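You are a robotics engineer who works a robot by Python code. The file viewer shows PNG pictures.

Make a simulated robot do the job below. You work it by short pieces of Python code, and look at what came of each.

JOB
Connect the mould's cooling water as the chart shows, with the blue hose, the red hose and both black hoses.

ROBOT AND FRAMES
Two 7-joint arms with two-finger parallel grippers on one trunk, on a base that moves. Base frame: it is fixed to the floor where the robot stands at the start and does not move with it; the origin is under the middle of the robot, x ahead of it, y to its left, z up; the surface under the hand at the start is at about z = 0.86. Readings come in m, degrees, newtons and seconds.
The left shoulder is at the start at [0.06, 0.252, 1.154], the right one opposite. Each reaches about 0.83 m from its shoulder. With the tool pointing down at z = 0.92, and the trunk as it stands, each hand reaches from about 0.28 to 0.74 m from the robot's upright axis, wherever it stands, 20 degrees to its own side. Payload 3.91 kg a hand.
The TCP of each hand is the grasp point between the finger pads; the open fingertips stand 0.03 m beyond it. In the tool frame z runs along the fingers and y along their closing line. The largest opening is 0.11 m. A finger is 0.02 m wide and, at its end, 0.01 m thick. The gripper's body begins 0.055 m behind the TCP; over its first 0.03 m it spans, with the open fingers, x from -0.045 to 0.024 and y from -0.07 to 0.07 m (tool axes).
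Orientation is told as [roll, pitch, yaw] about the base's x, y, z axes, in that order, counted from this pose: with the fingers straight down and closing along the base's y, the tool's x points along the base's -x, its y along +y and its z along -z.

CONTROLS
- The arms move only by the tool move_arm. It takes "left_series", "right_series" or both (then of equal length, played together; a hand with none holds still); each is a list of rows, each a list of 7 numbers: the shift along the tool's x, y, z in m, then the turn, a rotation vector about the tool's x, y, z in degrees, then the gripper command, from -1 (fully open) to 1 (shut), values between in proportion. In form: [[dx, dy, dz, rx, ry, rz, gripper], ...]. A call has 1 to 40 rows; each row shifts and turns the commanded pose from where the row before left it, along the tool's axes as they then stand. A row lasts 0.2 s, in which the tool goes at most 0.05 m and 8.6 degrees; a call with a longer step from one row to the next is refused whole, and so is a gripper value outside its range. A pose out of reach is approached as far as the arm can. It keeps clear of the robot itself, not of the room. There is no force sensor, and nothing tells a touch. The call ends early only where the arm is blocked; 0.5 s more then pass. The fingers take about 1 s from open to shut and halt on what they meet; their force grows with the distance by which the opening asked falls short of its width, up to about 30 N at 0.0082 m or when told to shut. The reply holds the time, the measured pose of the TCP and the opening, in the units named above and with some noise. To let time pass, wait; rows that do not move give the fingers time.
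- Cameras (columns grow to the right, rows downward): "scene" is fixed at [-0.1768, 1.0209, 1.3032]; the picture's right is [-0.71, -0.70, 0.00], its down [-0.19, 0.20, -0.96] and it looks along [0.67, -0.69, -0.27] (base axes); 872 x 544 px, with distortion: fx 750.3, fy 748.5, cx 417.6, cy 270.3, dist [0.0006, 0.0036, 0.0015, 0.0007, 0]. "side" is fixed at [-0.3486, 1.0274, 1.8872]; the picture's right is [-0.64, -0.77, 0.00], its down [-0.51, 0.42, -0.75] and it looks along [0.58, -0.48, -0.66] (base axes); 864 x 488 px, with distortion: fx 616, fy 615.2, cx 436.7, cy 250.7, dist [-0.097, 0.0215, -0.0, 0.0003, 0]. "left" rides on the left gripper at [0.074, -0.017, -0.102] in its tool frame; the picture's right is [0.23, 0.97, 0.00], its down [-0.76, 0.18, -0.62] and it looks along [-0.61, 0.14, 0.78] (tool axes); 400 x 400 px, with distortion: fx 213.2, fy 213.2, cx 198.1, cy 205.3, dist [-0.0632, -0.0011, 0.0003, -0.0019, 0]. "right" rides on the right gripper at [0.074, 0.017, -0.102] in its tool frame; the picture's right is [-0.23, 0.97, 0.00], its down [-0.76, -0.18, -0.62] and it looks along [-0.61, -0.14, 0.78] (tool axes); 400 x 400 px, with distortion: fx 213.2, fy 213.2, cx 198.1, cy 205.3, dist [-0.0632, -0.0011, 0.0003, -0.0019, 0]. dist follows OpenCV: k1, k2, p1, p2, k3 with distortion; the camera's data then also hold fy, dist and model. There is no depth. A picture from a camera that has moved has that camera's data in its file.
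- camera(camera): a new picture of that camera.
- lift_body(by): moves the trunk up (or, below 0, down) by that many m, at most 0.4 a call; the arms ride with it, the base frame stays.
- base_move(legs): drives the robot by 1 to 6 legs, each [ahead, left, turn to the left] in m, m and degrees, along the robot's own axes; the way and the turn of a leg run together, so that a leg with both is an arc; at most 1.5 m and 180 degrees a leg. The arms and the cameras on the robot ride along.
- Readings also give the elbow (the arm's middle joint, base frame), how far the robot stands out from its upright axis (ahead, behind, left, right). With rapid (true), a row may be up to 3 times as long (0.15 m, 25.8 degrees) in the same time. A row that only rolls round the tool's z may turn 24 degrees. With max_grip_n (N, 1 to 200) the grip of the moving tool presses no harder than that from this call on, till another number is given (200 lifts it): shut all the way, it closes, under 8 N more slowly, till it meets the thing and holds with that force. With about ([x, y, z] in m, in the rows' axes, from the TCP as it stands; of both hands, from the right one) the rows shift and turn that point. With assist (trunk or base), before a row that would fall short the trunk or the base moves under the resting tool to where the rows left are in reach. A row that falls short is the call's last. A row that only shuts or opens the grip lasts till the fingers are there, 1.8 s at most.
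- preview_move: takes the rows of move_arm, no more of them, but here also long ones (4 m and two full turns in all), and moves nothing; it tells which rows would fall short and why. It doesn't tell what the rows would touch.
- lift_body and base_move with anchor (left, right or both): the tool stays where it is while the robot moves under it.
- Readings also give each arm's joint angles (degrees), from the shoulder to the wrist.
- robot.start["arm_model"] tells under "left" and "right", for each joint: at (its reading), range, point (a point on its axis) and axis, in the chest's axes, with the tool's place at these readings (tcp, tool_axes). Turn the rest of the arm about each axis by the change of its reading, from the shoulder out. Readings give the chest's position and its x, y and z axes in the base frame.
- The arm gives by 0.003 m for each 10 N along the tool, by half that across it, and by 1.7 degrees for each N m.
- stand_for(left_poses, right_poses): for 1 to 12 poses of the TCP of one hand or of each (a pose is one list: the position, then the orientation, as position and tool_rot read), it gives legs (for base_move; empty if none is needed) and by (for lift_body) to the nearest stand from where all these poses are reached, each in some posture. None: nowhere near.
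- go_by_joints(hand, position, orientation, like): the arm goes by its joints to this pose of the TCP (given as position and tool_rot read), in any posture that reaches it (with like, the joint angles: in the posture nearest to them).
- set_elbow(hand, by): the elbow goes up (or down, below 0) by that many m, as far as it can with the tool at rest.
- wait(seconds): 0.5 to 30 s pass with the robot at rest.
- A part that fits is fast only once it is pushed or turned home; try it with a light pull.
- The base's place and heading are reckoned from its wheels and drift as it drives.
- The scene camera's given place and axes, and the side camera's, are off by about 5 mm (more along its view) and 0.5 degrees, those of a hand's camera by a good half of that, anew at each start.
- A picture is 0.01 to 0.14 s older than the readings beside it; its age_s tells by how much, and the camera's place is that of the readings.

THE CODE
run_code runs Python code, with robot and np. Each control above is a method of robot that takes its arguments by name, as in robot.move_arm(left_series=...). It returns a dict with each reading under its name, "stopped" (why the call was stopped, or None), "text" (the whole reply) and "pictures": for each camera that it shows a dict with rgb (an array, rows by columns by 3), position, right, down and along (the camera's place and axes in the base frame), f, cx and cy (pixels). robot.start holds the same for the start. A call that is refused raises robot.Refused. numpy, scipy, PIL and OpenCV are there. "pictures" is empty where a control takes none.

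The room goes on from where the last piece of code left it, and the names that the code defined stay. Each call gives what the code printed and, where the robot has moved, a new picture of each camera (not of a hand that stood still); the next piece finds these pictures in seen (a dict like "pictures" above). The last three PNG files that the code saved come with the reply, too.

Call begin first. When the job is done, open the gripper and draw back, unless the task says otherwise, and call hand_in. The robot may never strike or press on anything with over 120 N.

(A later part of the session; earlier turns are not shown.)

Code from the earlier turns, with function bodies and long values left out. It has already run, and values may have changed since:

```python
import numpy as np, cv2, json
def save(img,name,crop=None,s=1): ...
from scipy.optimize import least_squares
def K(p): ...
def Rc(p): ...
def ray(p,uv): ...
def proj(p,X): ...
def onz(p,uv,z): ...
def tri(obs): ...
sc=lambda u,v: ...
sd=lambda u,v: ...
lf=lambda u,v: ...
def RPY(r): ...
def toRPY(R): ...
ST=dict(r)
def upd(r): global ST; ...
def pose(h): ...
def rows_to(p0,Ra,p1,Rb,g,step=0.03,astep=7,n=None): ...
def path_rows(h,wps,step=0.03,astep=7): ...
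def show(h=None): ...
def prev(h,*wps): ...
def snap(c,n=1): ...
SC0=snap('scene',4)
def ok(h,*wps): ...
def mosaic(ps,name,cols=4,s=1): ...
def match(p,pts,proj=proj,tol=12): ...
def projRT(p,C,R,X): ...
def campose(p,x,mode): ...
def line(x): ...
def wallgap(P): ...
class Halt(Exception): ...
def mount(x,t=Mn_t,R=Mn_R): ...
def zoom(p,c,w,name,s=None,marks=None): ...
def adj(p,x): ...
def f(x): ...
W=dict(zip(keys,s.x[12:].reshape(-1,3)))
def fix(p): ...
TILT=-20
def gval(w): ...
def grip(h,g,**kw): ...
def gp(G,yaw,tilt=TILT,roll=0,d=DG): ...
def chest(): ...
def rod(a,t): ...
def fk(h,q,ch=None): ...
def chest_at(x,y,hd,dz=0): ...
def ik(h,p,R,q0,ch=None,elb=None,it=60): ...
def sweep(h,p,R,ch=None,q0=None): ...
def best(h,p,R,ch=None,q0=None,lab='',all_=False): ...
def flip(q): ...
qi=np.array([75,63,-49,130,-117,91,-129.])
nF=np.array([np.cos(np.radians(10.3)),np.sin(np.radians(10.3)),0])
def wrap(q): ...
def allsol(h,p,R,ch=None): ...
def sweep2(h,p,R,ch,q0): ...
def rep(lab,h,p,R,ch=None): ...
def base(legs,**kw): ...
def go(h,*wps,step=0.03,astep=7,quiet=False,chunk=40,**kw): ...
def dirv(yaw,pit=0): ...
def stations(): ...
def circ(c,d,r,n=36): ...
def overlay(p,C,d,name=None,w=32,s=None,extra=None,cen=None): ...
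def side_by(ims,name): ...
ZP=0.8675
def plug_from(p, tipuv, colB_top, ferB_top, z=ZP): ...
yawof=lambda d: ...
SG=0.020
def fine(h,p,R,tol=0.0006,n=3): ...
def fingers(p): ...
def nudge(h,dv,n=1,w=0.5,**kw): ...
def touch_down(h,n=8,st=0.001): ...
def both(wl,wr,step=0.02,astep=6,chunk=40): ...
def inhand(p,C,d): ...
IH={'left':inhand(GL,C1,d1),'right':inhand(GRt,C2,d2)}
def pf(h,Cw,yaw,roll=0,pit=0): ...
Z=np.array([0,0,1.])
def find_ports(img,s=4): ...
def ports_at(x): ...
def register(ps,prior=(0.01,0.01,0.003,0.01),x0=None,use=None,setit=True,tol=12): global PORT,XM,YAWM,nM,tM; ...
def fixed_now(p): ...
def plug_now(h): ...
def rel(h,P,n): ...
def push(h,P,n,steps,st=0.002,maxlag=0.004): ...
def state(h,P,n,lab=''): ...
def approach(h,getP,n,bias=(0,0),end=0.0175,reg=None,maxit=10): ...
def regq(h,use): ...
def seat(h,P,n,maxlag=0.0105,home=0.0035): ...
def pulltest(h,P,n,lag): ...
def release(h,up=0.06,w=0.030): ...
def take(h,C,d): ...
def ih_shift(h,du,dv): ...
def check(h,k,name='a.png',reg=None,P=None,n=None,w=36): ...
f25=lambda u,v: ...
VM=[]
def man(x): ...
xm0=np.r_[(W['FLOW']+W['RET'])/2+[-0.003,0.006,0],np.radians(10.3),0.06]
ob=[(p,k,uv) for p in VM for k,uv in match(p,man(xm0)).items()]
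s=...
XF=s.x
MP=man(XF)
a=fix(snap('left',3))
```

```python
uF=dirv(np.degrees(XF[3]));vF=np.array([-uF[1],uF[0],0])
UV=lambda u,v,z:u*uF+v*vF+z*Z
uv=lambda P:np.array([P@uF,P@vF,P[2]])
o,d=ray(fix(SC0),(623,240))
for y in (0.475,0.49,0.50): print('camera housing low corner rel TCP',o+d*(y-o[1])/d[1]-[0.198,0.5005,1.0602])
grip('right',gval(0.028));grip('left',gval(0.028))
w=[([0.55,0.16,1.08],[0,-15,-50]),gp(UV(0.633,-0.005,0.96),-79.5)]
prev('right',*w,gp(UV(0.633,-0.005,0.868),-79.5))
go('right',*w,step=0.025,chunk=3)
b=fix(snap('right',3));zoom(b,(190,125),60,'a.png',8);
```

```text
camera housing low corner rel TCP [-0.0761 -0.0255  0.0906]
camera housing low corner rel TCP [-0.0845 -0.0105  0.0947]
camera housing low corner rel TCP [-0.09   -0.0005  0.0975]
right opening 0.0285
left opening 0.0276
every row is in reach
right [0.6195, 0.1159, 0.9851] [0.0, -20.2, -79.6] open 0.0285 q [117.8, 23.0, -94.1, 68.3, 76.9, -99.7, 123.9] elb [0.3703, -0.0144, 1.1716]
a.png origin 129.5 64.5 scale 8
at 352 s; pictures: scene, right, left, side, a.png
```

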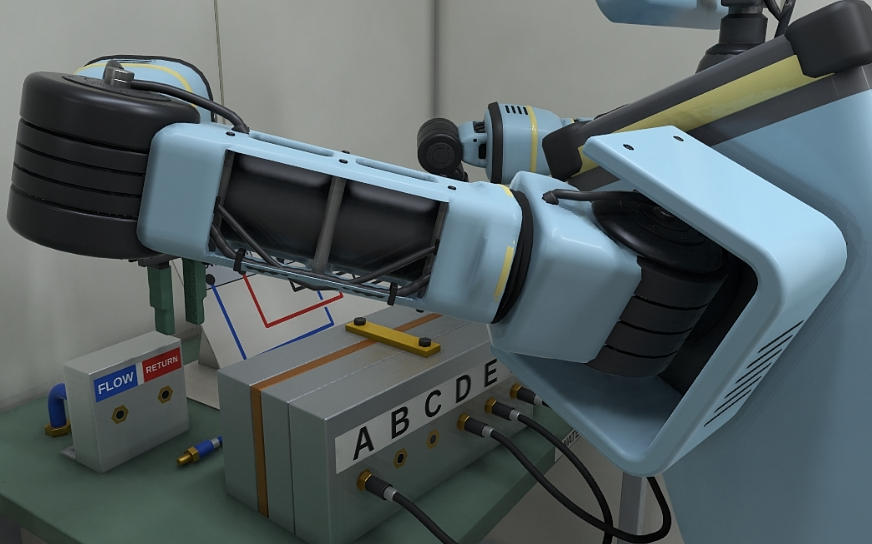

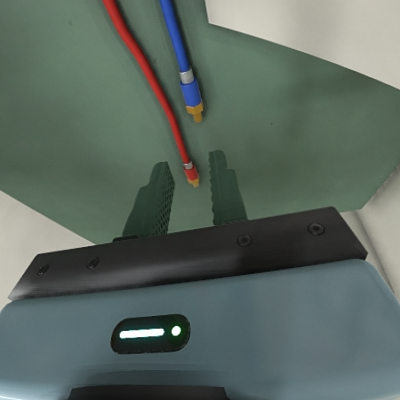

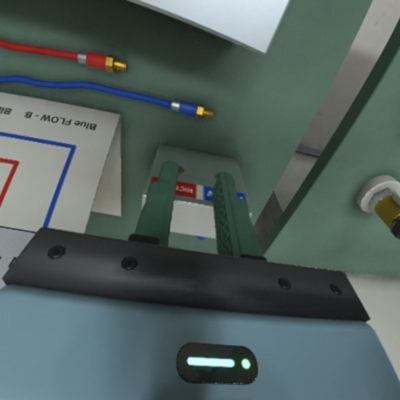

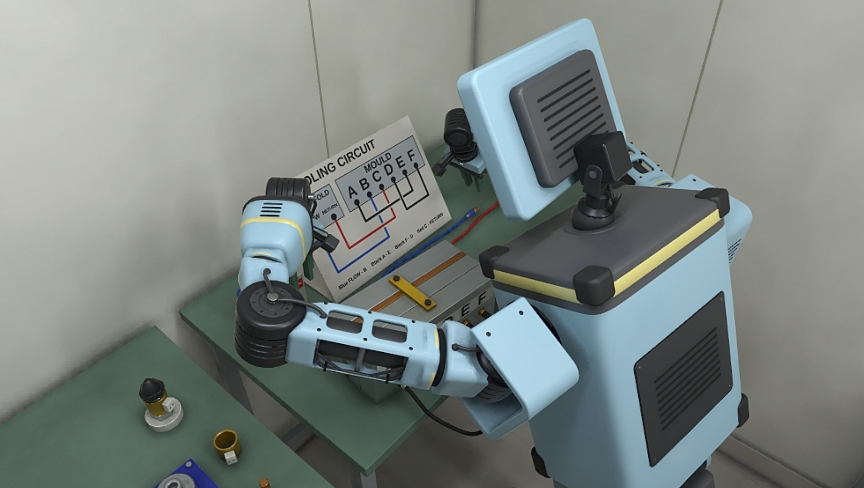

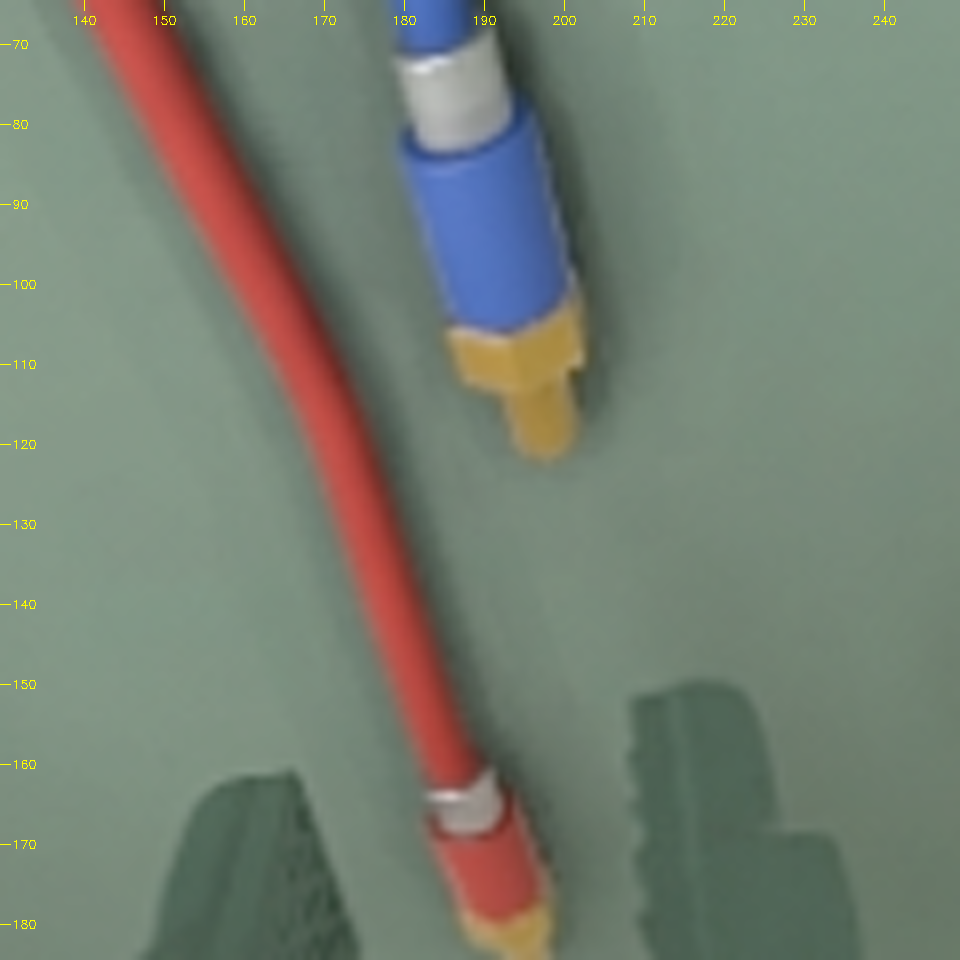

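```python
C2,d2=plug_from(b,None,(193,106),(185,71));print(C2,yawof(d2),uv(C2))
print('red',uv(onz(b,(157,85),0.864)),uv(onz(b,(165,100),0.864)),'chart corner',uv(onz(b,(208,22),0.86)))
grip('right',gval(0.023))
go('right',gp(C2-SG*d2+[0,0,0.04],yawof(d2)),gp(C2-SG*d2+[0,0,0.016],yawof(d2)),step=0.012,chunk=3)
b=fix(snap('right',3));overlay(b,C2,d2,'a.png',w=55,extra=fingers(b));
```

```text
len 0.03242066446739056
[0.629  0.0939 0.8675] -81.29404371692517 [ 0.6357 -0.02    0.8675]
red [0.6081 0.0097 0.864 ] [ 0.6102 -0.0064  0.864 ] chart corner [0.6625 0.0454 0.86  ]
right opening 0.0234
right [0.6242, 0.1237, 0.9079] [-0.2, -19.9, -80.9] open 0.0234 q [111.7, 20.3, -96.8, 63.8, 74.5, -93.2, 125.6] elb [0.3751, 0.0004, 1.1334]
at 356 s; pictures: scene, right, side, a.png
```

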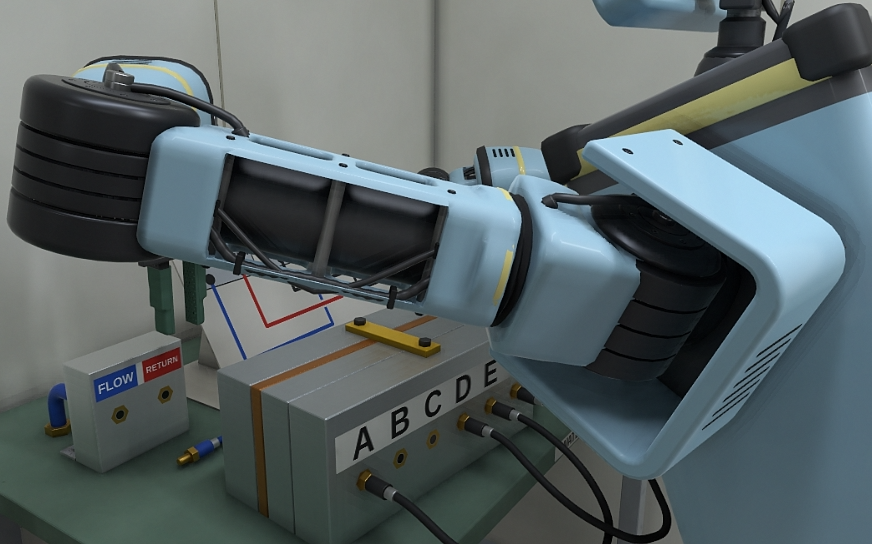

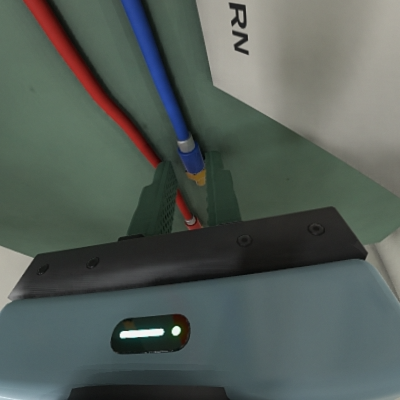

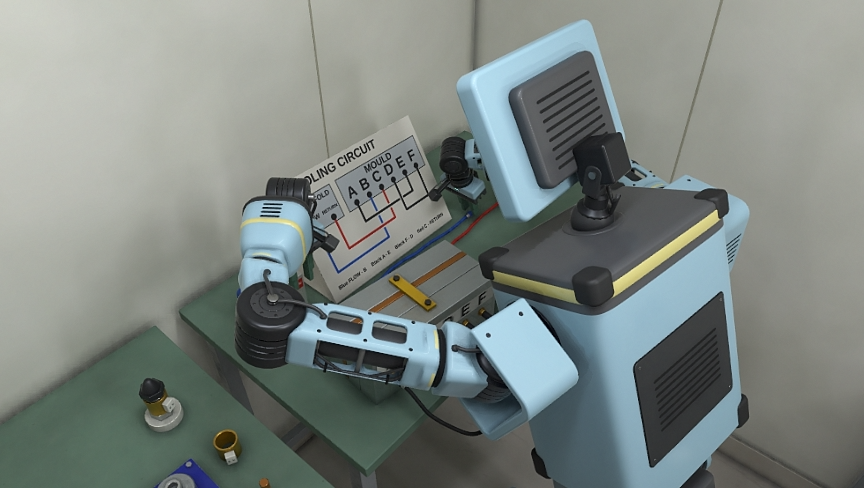

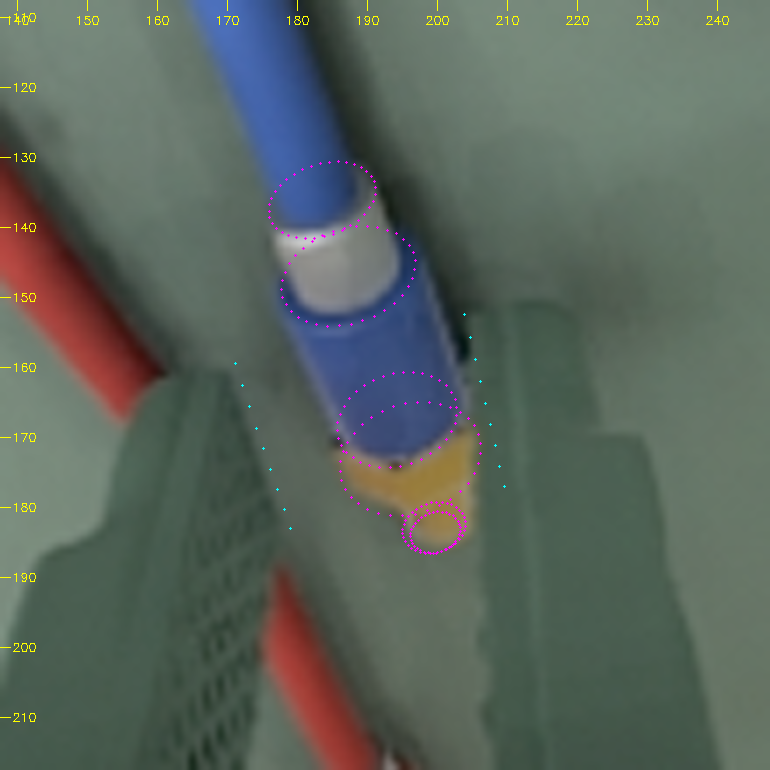

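```python
def touch_down(h,n=8,st=0.001,zc=0.8925):
    z0=pose(h)[0][2];L=[]
    for i in range(n):
        r=nudge(h,[0,0,-st]);z=pose(h)[0][2];lag=z-(z0-st*(i+1));L.append((round(z,4),round(lag*1000,1)))
        if (lag>0.0015 and z<zc) or lag>0.003 or r.get('stopped'): break
    print(h,[(float(x),float(y)) for x,y in L]);return L
def take(h,C,d,tilt=TILT,lat=np.zeros(3)):
    p,R=gp(C+lat-SG*d,yawof(d),tilt=tilt);zc=0.86+0.03*np.cos(np.radians(tilt))+0.01*abs(np.sin(np.radians(tilt)))
    p=p+R[:,2]*(p[2]-zc)/(-R[2,2]);print('plan',p)
    p=p+[0,0,0.003];go(h,(p,R),step=0.006,quiet=True);fine(h,p,R,tol=0.001,n=2)
    touch_down(h,8,zc=zc+0.001);nudge(h,[0,0,0.0015]);grip(h,1.0)
    a=fix(snap(h,3));c=a['tR'].T@(C-a['tp']);dd=a['tR'].T@d
    c[1]={'left':0.0004,'right':-0.0004}[h];dd[1]=0;dd/=np.linalg.norm(dd);IH[h]=(c,dd);print(h,'in hand',c,np.degrees(np.arctan2(dd[2],-dd[0])));return a
C2=C2-0.0008*d2
b=take('right',C2,d2,lat=0.0015*uF)
p,R=pose('right');go('right',(p+0.006*Z,R),(p+0.008*Z-0.072*vF+0.003*uF,R),step=0.01)
b=fix(snap('right',3));overlay(b,*plug_now('right'),'a.png',w=40)
a=fix(snap('left',3));zoom(a,(130,90),80,'b.png',6);
```

```text
plan [0.626  0.1234 0.8916]
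right fine err mm [-0.5  0.1  0.2] rot [-0.2 -0.2 -0. ]
right [(0.8939, 0.5), (0.8926, 0.2), (0.8924, 1.0), (0.8924, 2.0)]
right opening 0.0143
right in hand [-0.0187 -0.0004  0.0334] 19.89954050653663
right [0.6424, 0.0536, 0.8991] [-0.2, -19.9, -81.4] open 0.0143 q [111.0, 25.5, -96.9, 59.6, 73.4, -89.8, 117.5] elb [0.364, -0.0292, 1.1245]
b.png origin 49.5 9.5 scale 6
at 368 s; pictures: scene, right, side, a.png, b.png
```

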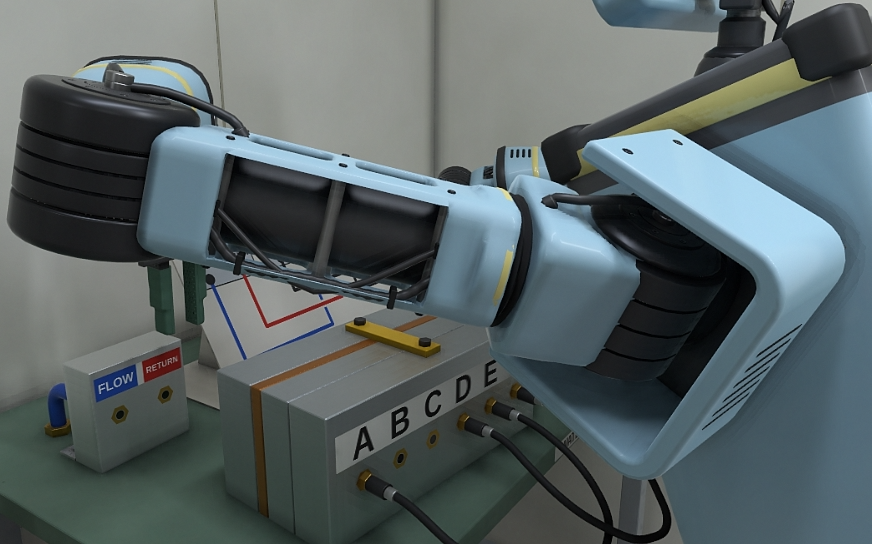

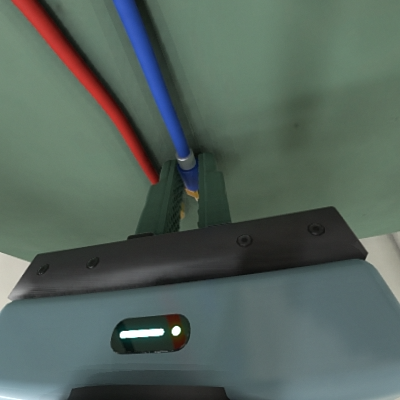

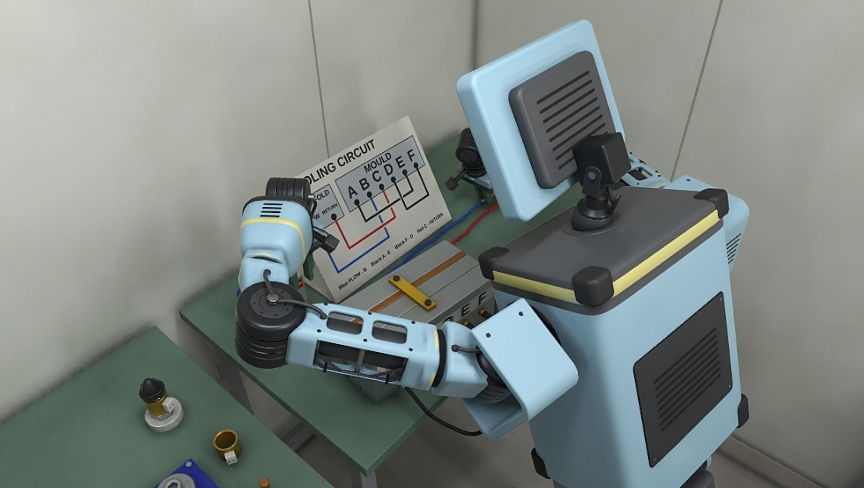

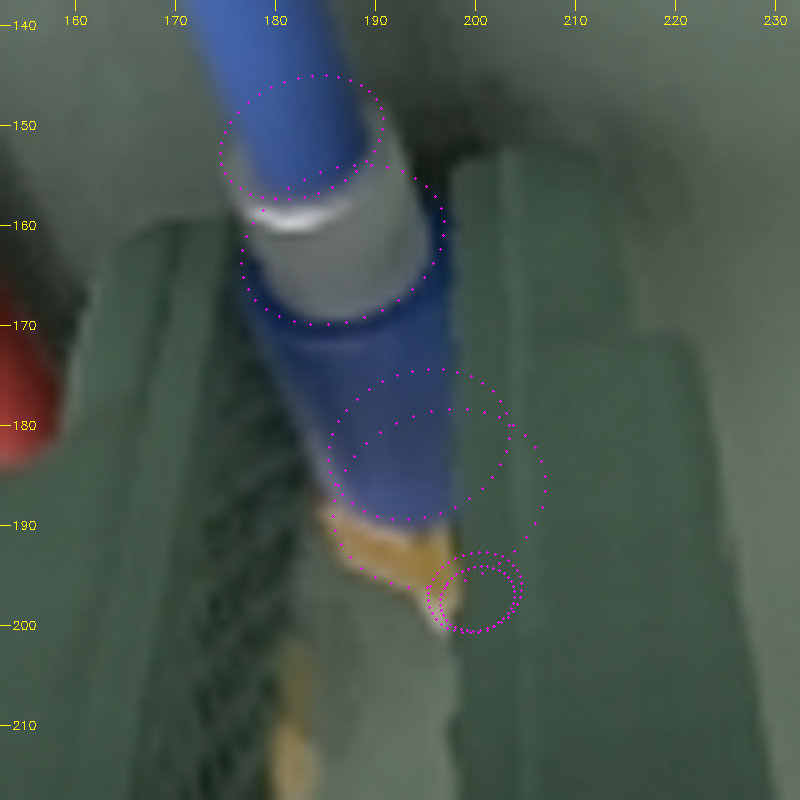

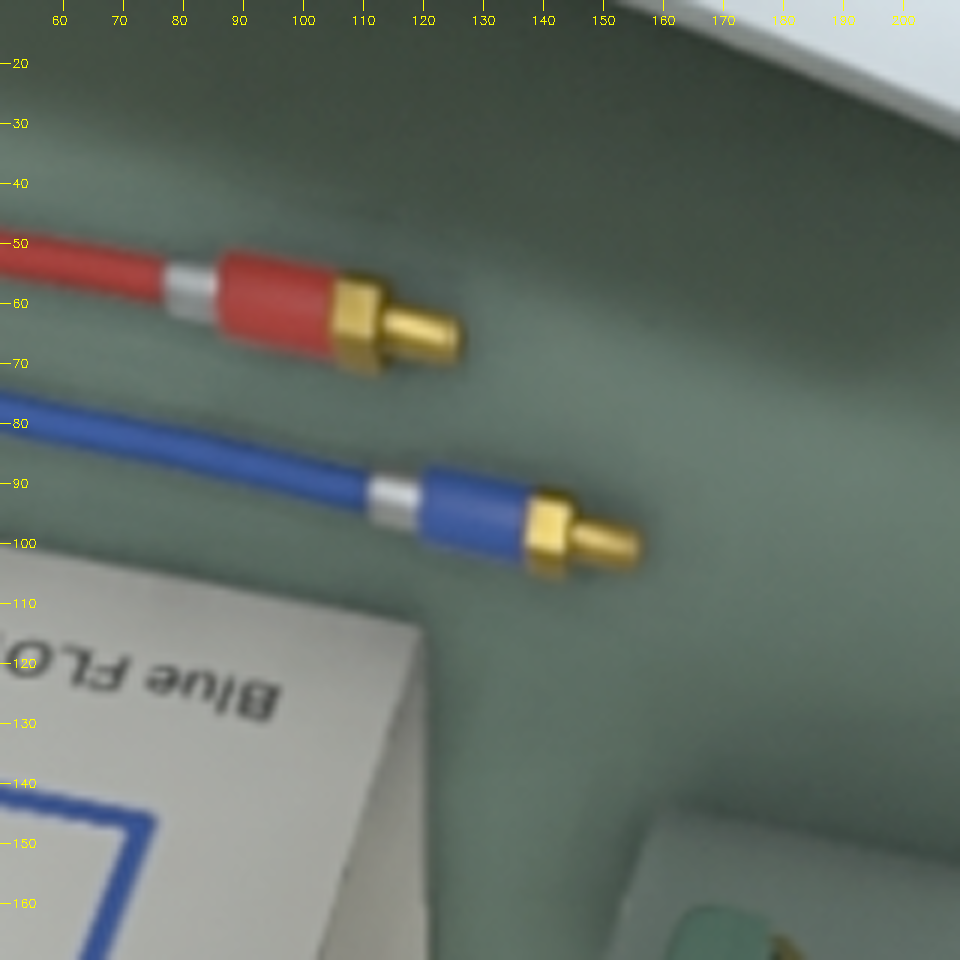

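```python
ih_shift('right',0.3,0.6)
Pa=onz(a,(156,100.7),ZP);Pb=onz(a,(111,92.3),ZP);d1=(Pa-Pb)/np.linalg.norm(Pa-Pb);C1=(Pa+Pb)/2+d1*(0.0545/2-0.015);print(np.linalg.norm(Pa-Pb),C1,uv(C1),yawof(d1))
TL=-10
w=[([0.52,0.63,1.07],[0,-5,55]),gp(C1-SG*d1+[0,0,0.14],yawof(d1),tilt=TL),gp(C1-SG*d1+[0,0,0.075],yawof(d1),tilt=TL)]
prev('left',*w,gp(C1-SG*d1,yawof(d1),tilt=TL))
go('left',*w,step=0.02)
a=fix(snap('left',3));overlay(a,C1,d1,'a.png',w=55,extra=fingers(a));
```

```text
right [-0.0192 -0.0003  0.0331]
0.05494796249071881 [0.5357 0.6044 0.8675] [0.6351 0.4989 0.8675] 102.1957041471554
every row is in reach
left [0.5415, 0.5789, 0.9677] [-0.2, -9.8, 102.2] open 0.0276 q [134.9, 33.2, -119.4, 89.2, -77.4, 81.2, -27.9] elb [0.333, 0.7521, 1.2381]
at 373 s; pictures: scene, left, side, a.png
```

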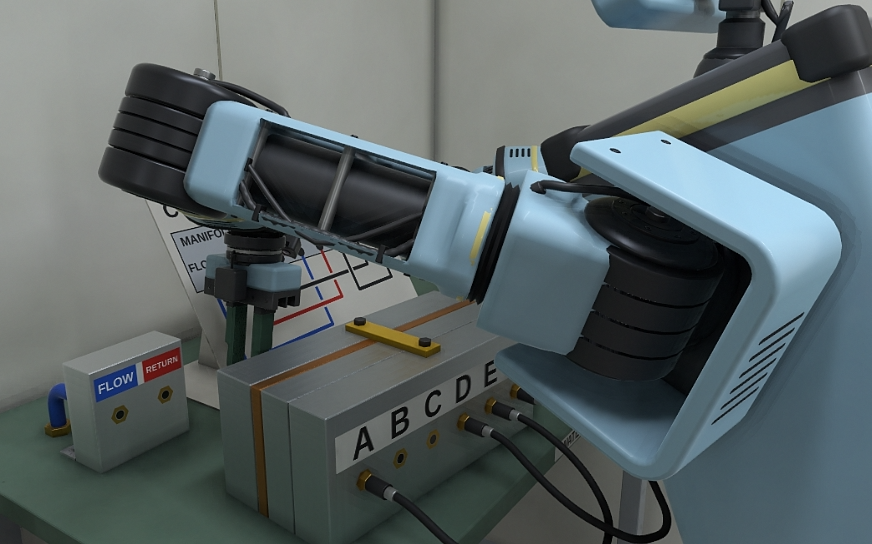

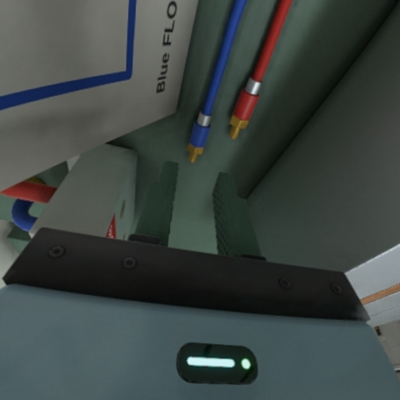

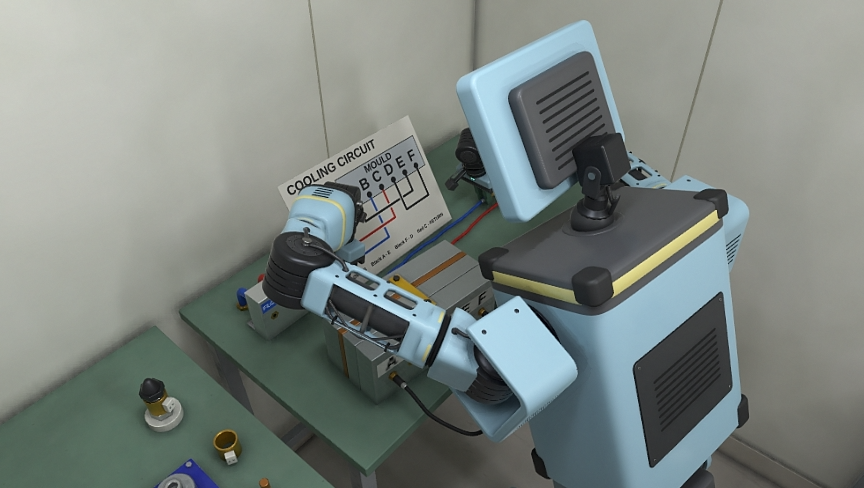

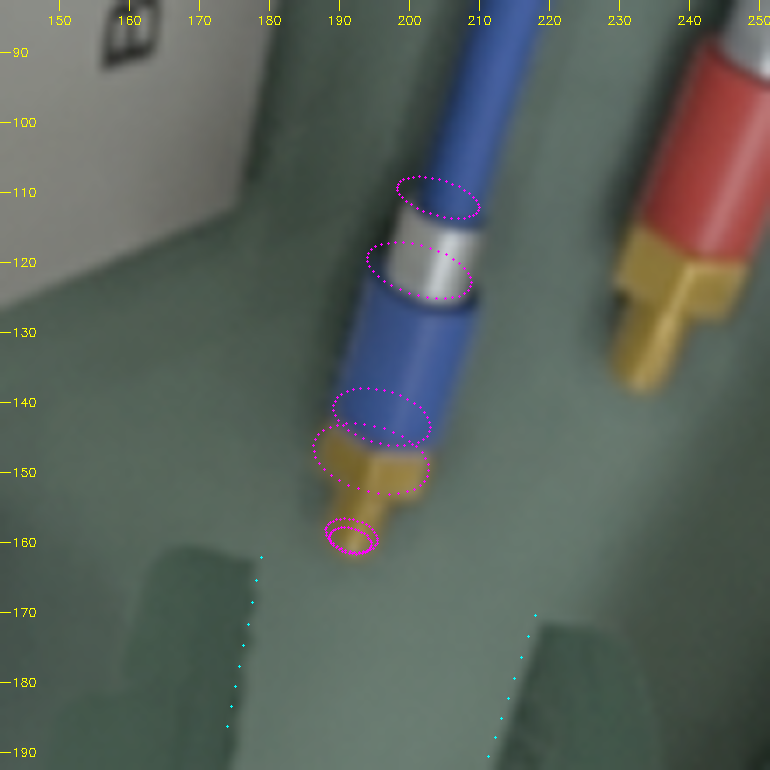

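```python
C1,d1=plug_from(a,None,(197.3,146.8),(205.3,114.8));print(C1,uv(C1),yawof(d1))
grip('left',gval(0.024))
go('left',gp(C1-SG*d1+[0,0,0.04],yawof(d1),tilt=TL),gp(C1-SG*d1+[0,0,0.014],yawof(d1),tilt=TL),step=0.008,chunk=2)
a=fix(snap('left',3));overlay(a,C1,d1,'a.png',w=55,extra=fingers(a));
```

```text
len 0.03205683337899013
[0.534  0.6046 0.8675] [0.6334 0.4995 0.8675] 102.62459942834175
left opening 0.0236
left [0.5384, 0.581, 0.9066] [0.2, -10.2, 102.6] open 0.0236 q [129.0, 32.3, -122.2, 88.4, -81.2, 75.5, -26.1] elb [0.3395, 0.7476, 1.2137]
at 378 s; pictures: scene, left, side, a.png
```

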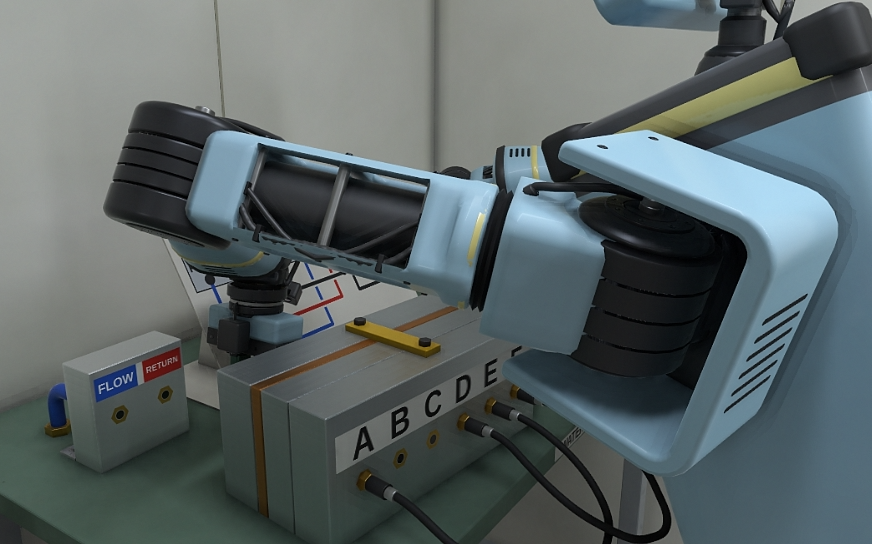

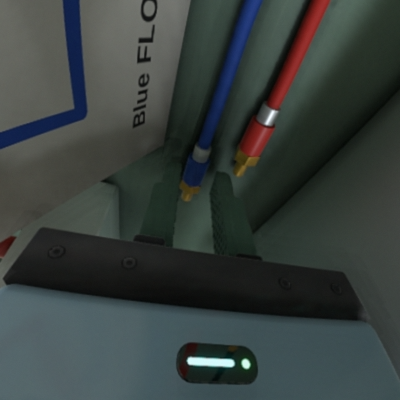

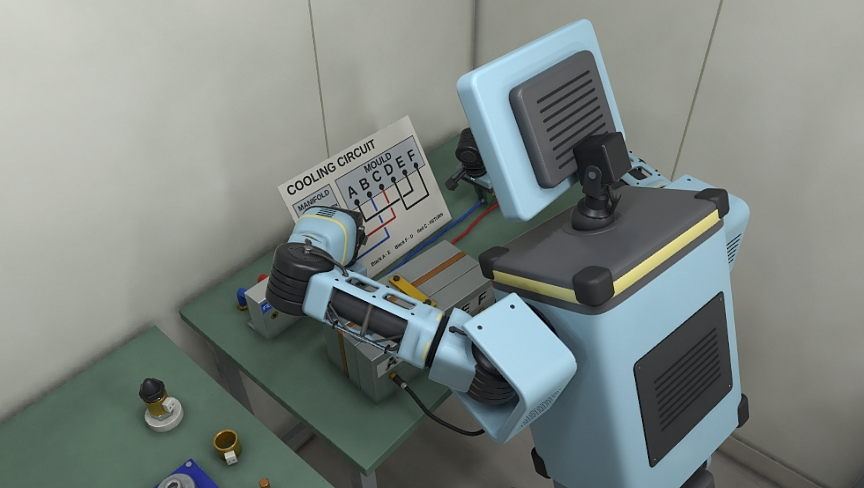

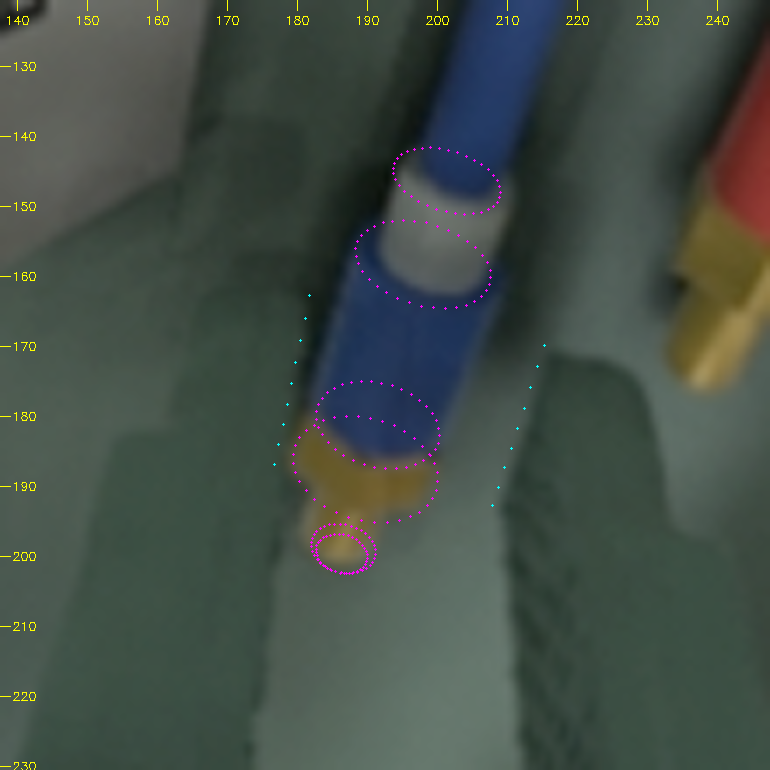

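```python
C1=C1-0.001*d1;d1=dirv(yawof(d1)+1.2)
a=take('left',C1,d1,tilt=TL)
print(uv(plug_now('right')[0]))
YF=np.degrees(XF[3])
both([gp(UV(0.632,0.483,0.90),103,tilt=TL),gp(UV(0.628,0.485,0.955),101,tilt=TL)],[gp(UV(0.635,-0.062,0.89),-81),gp(UV(0.62,-0.05,0.93),-80)],step=0.012,chunk=4)
a=fix(snap('left',3));overlay(a,*plug_now('left'),'a.png',w=40)
both([gp(UV(0.62,0.56,0.96),65,tilt=TL),gp(UV(0.625,0.613,0.95),YF,tilt=TL)],[gp(UV(0.60,0.04,0.95),-80),gp(UV(0.59,0.135,0.96),-80)],step=0.015,astep=5,chunk=6)
```

```text
plan [0.54   0.5801 0.8913]
left fine err mm [0.5 1.3 0.4] rot [0.  0.  0.1]
left [(0.8931, 0.2), (0.8928, 0.9), (0.8915, 0.6), (0.8915, 1.6)]
left opening 0.0145
left in hand [-0.0223  0.0004  0.0288] 10.0
[ 0.6406 -0.091   0.8743]
left [0.5305, 0.5861, 0.9818] [-0.2, -9.8, 100.7] open 0.0145 q [135.7, 35.3, -119.1, 92.2, -78.0, 82.0, -28.5] elb [0.3219, 0.7629, 1.2482]
right [0.6152, 0.0706, 0.957] [0.0, -19.9, -79.8] open 0.0143 q [115.7, 29.4, -95.9, 71.7, 75.7, -95.8, 122.1] elb [0.3565, -0.0491, 1.1589]
left [0.5012, 0.7141, 0.9754] [0.1, -10.0, 10.2] open 0.0145 q [138.8, 62.8, -120.1, 105.5, -89.7, 72.8, -129.0] elb [0.2166, 0.8729, 1.2157]
right [0.5557, 0.2451, 0.9821] [0.0, -19.9, -79.8] open 0.0143 q [117.6, 12.2, -94.0, 76.5, 81.7, -103.5, 143.1] elb [0.3841, 0.0441, 1.1733]
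at 396 s; pictures: scene, right, left, side, a.png
```

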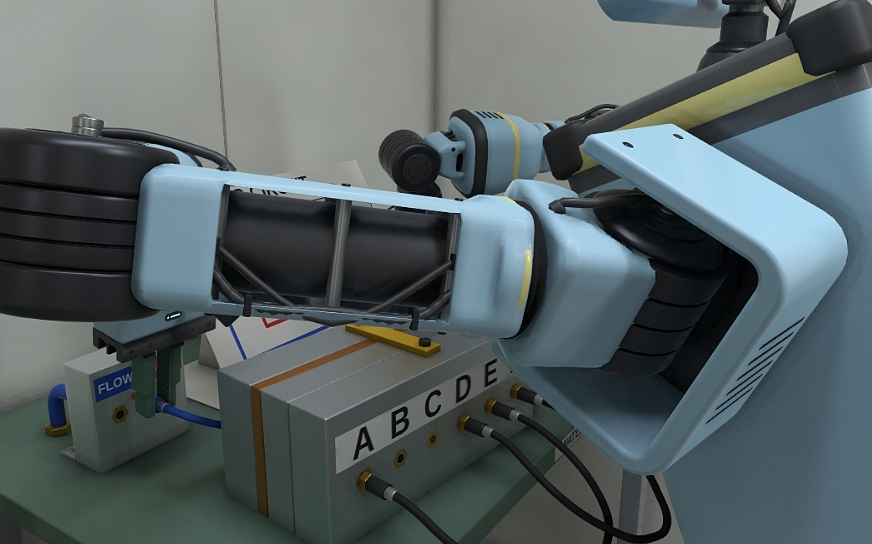

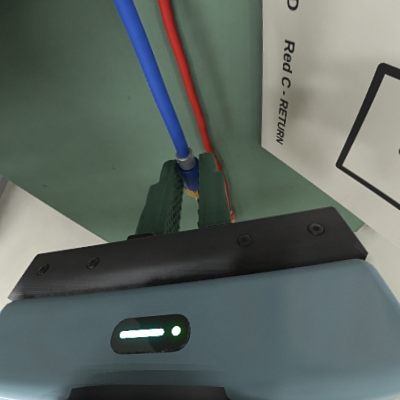

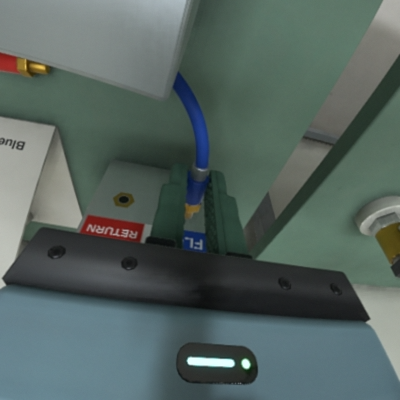

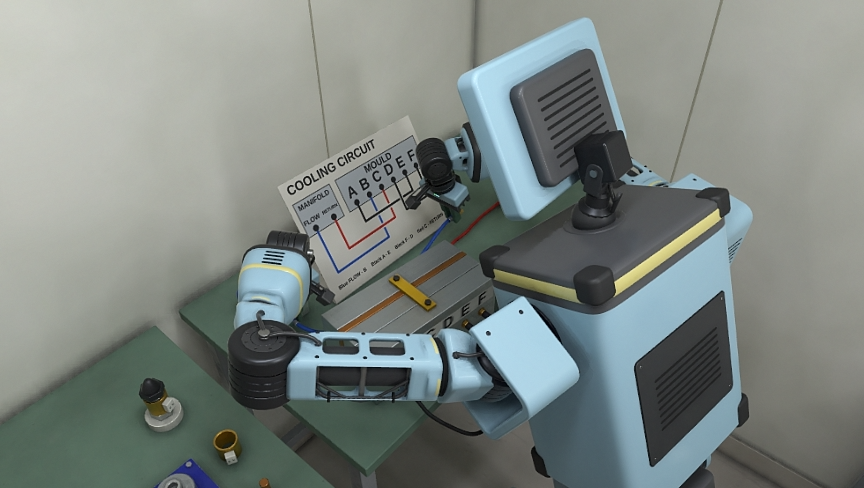

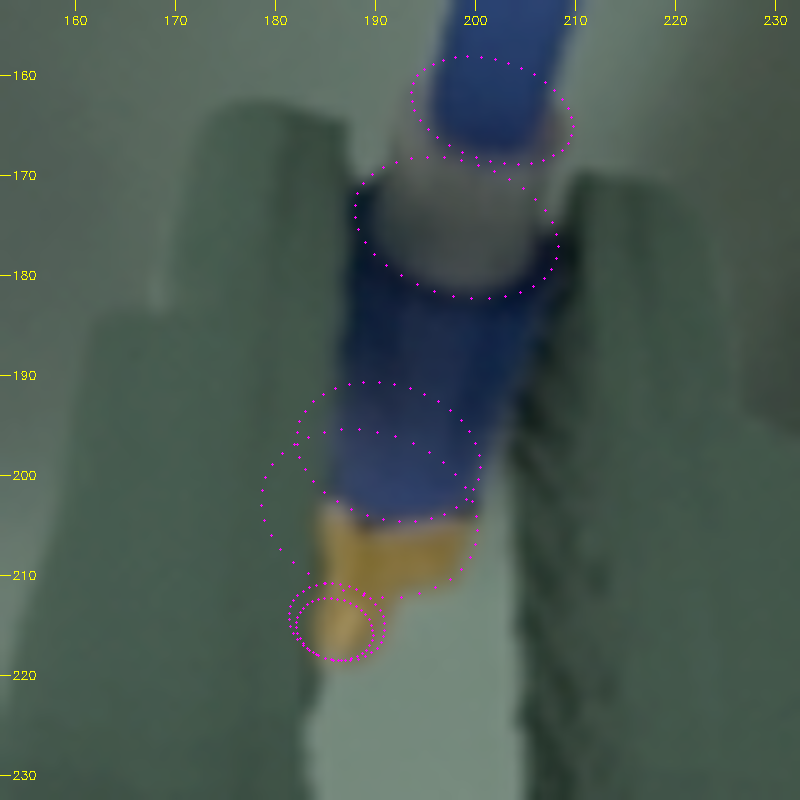

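```python
def regM(ps,use=('FLOW','RET'),quiet=False,prior=(0.003,0.003,0.001,0.002)):
    global XF,MP
    x0=XF.copy();ob=[(p,k,q) for p in ps for k,q in match(p,{k:v for k,v in man(x0).items() if k in use},tol=6).items()]
    if not ob: 
        print('no port seen');return
    s=least_squares(lambda x:np.concatenate([(proj(p,man(np.r_[x,x0[4]])[k])-q)/0.3 for p,k,q in ob]+[(x-x0[:4])/np.array(prior)]),x0[:4])
    XF=np.r_[s.x,x0[4]];MP=man(XF)
    if not quiet: print('regM',[k for _,k,_ in ob],((s.x-x0[:4])*1e3).round(1))
S0=fix(SC0)
def scene_M(p):
    q=fix(p);q['position']=np.array(q['position'])+(MP['FLOW']+MP['RET']-W['FLOW']-W['RET'])/2;return q
def checkM(h,k,name='a.png',w=36,use=None):
    a=fix(snap(h,3));s1=snap('scene',3)
    if use: regM([a],use)
    s1=scene_M(s1);P=MP[k];n=uF
    C,d=plug_now(h);rel(h,P,n);ex=[circ(P,n,0.0047),P+np.outer(np.linspace(-0.03,0,16),n)]
    side_by([overlay(a,C,d,w=w,extra=ex),overlay(s1,C,d,w=w,extra=ex,cen=P-0.015*n)],name);return a,s1
both([pf('left',MP['FLOW']-0.038*uF+0.008*Z,YF)],[gp(UV(0.59,0.175,0.96),-80)],step=0.01)
p,R=pf('left',MP['FLOW']-0.026*uF,YF);go('left',(p,R),step=0.008);fine('left',p,R,tol=0.001,n=2)
a,s1=checkM('left','FLOW',use=('RET',))
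```

```text
left [0.5065, 0.7159, 0.9505] [0.1, -10.0, 10.2] open 0.0145 q [139.2, 61.6, -123.2, 104.3, -90.0, 69.4, -129.2] elb [0.2208, 0.8727, 1.2078]
right [0.5484, 0.2875, 0.9837] [-0.1, -20.1, -80.3] open 0.0143 q [120.9, 5.9, -96.2, 72.7, 85.8, -103.0, 146.0] elb [0.3863, 0.0809, 1.1785]
left [0.5223, 0.7152, 0.9427] [0.1, -10.0, 10.2] open 0.0145 q [137.4, 59.5, -122.8, 100.9, -89.4, 68.2, -130.4] elb [0.2342, 0.8641, 1.2091]
left fine err mm [-0.2 -0.6  0.9] rot [-0.1 -0.4  0.5]
regM ['RET'] [-0.3  0.9 -0.1 -0. ]
left tip rel port: along -10.7 left -0.1 up -1.1 mm | collar gap 25.7 | yaw err 0.5 pitch -0.4
at 402 s; pictures: scene, right, left, side, a.png
```

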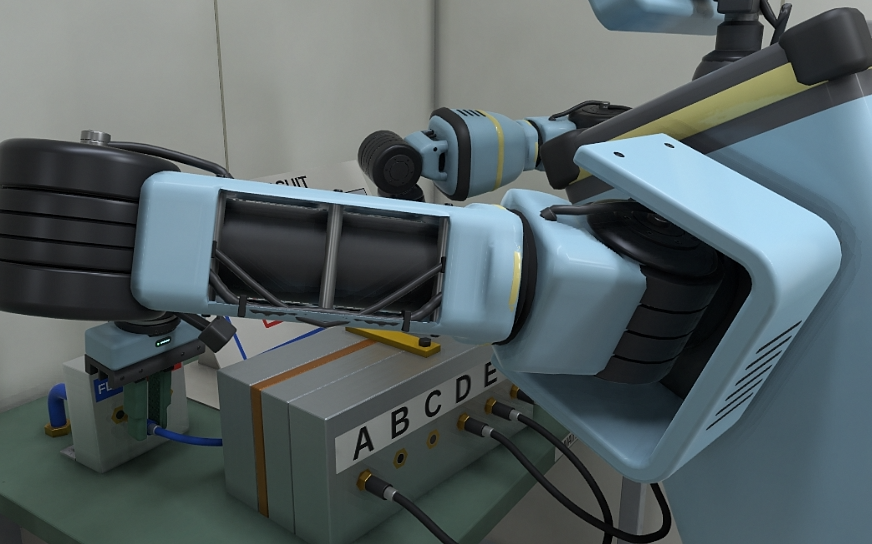

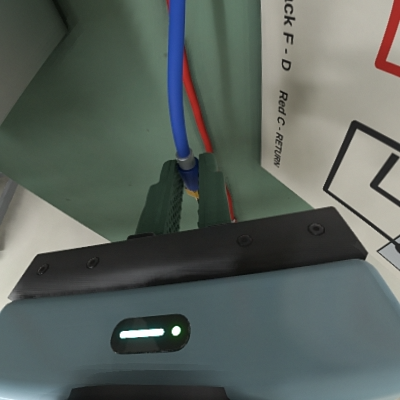

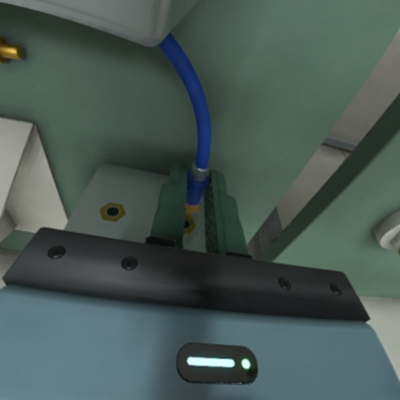

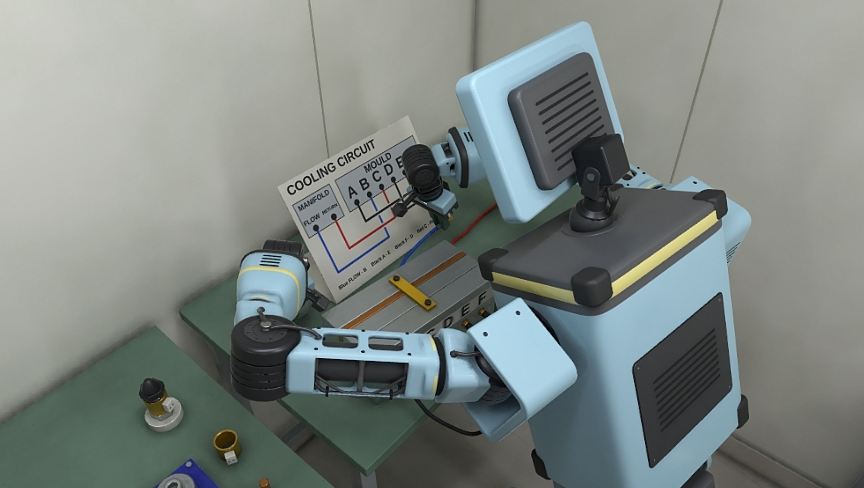

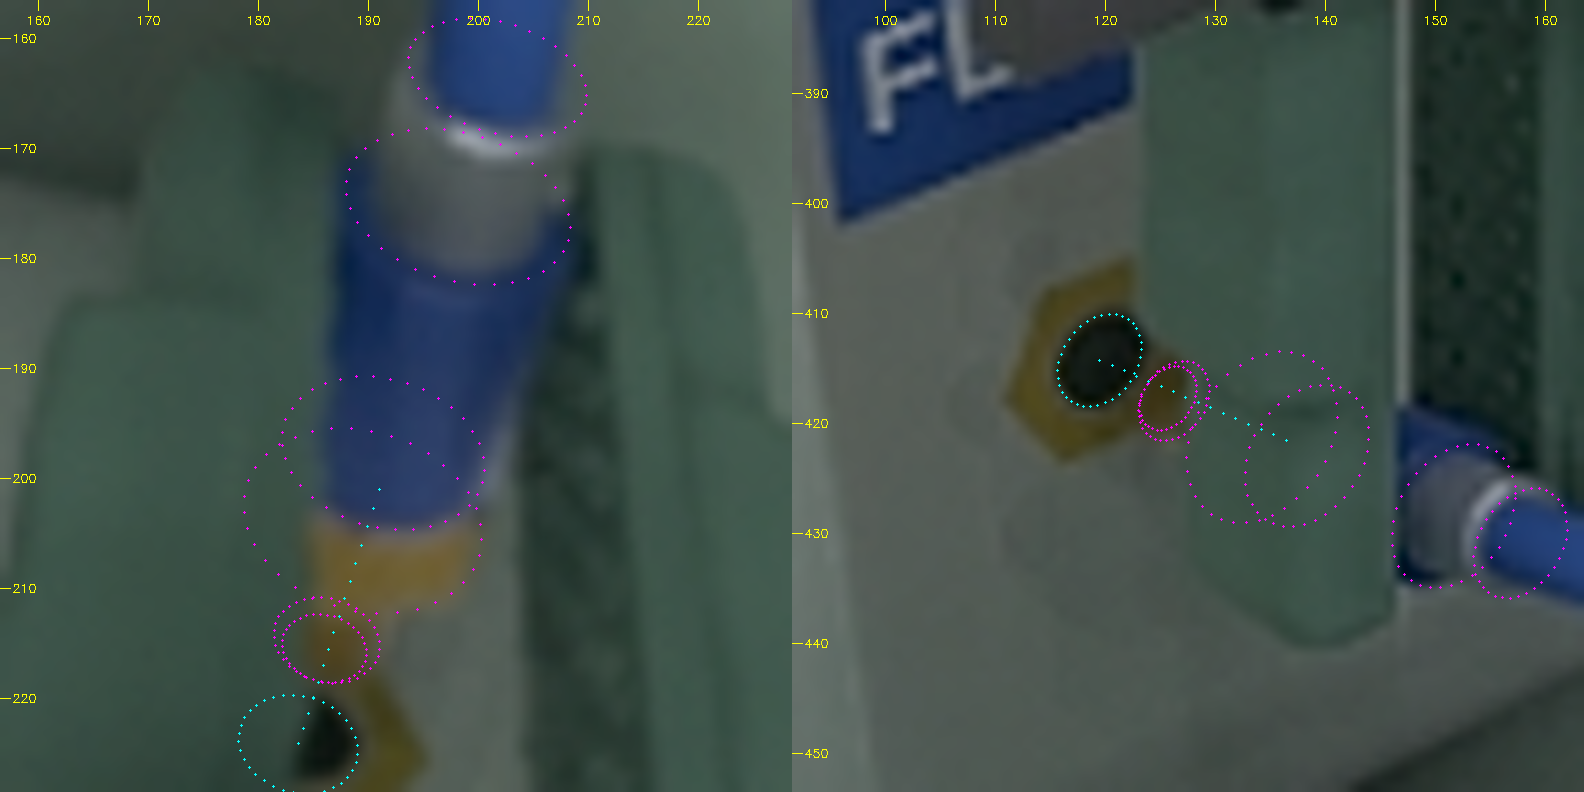

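```python
ok_=approach('left',lambda:MP['FLOW'],uF,bias=(0,-0.0003),reg=lambda:regM([fix(snap('left'))],('RET',),True,(0.001,0.002,0.001,0.001)))
if ok_: lag=seat('left',MP['FLOW'],uF)
a,s1=checkM('left','FLOW')
```

```text
gap 25.7 left -0.2 up -0.8
  gap 23.7 left -0.6 up -0.4
  gap 22.1 left -0.3 up -0.1
  gap 20.8 left 0.4 up 0.3
  gap 17.5 left 0.1 up -0.5
  lag 1.9 gap 17.5 left 0.3 up -0.2 pitch -0.4 open 14.5
  lag 0.9 gap 14.5 left 0.0 up -1.0 pitch -0.4 open 14.5
  lag 1.3 gap 12.8 left -0.4 up -0.3 pitch -0.6 open 14.5
  lag 2.3 gap 11.9 left -0.3 up -0.4 pitch -0.4 open 14.5
  lag 3.7 gap 11.2 left -0.8 up -1.4 pitch -0.5 open 14.5
  lag 2.1 gap 7.6 left -0.8 up -1.6 pitch -0.5 open 14.5
  lag 3.6 gap 7.2 left -0.7 up -1.6 pitch -0.6 open 14.5
  lag 5.1 gap 6.7 left -1.4 up -1.4 pitch -0.8 open 14.5
  lag 6.7 gap 6.2 left -0.4 up -1.4 pitch -0.9 open 14.5
  lag 5.5 gap 3.0 left -0.4 up -0.0 pitch -0.7 open 14.5
  lag 7.0 gap 2.5 left 0.1 up -0.4 pitch -0.7 open 14.5
  lag 9.0 gap 2.5 left 0.0 up -0.5 pitch -1.0 open 14.5
left tip rel port: along 12.5 left 0.1 up -0.7 mm | collar gap 2.5 | yaw err 0.4 pitch -1.0
at 417 s; pictures: scene, left, side, a.png
```

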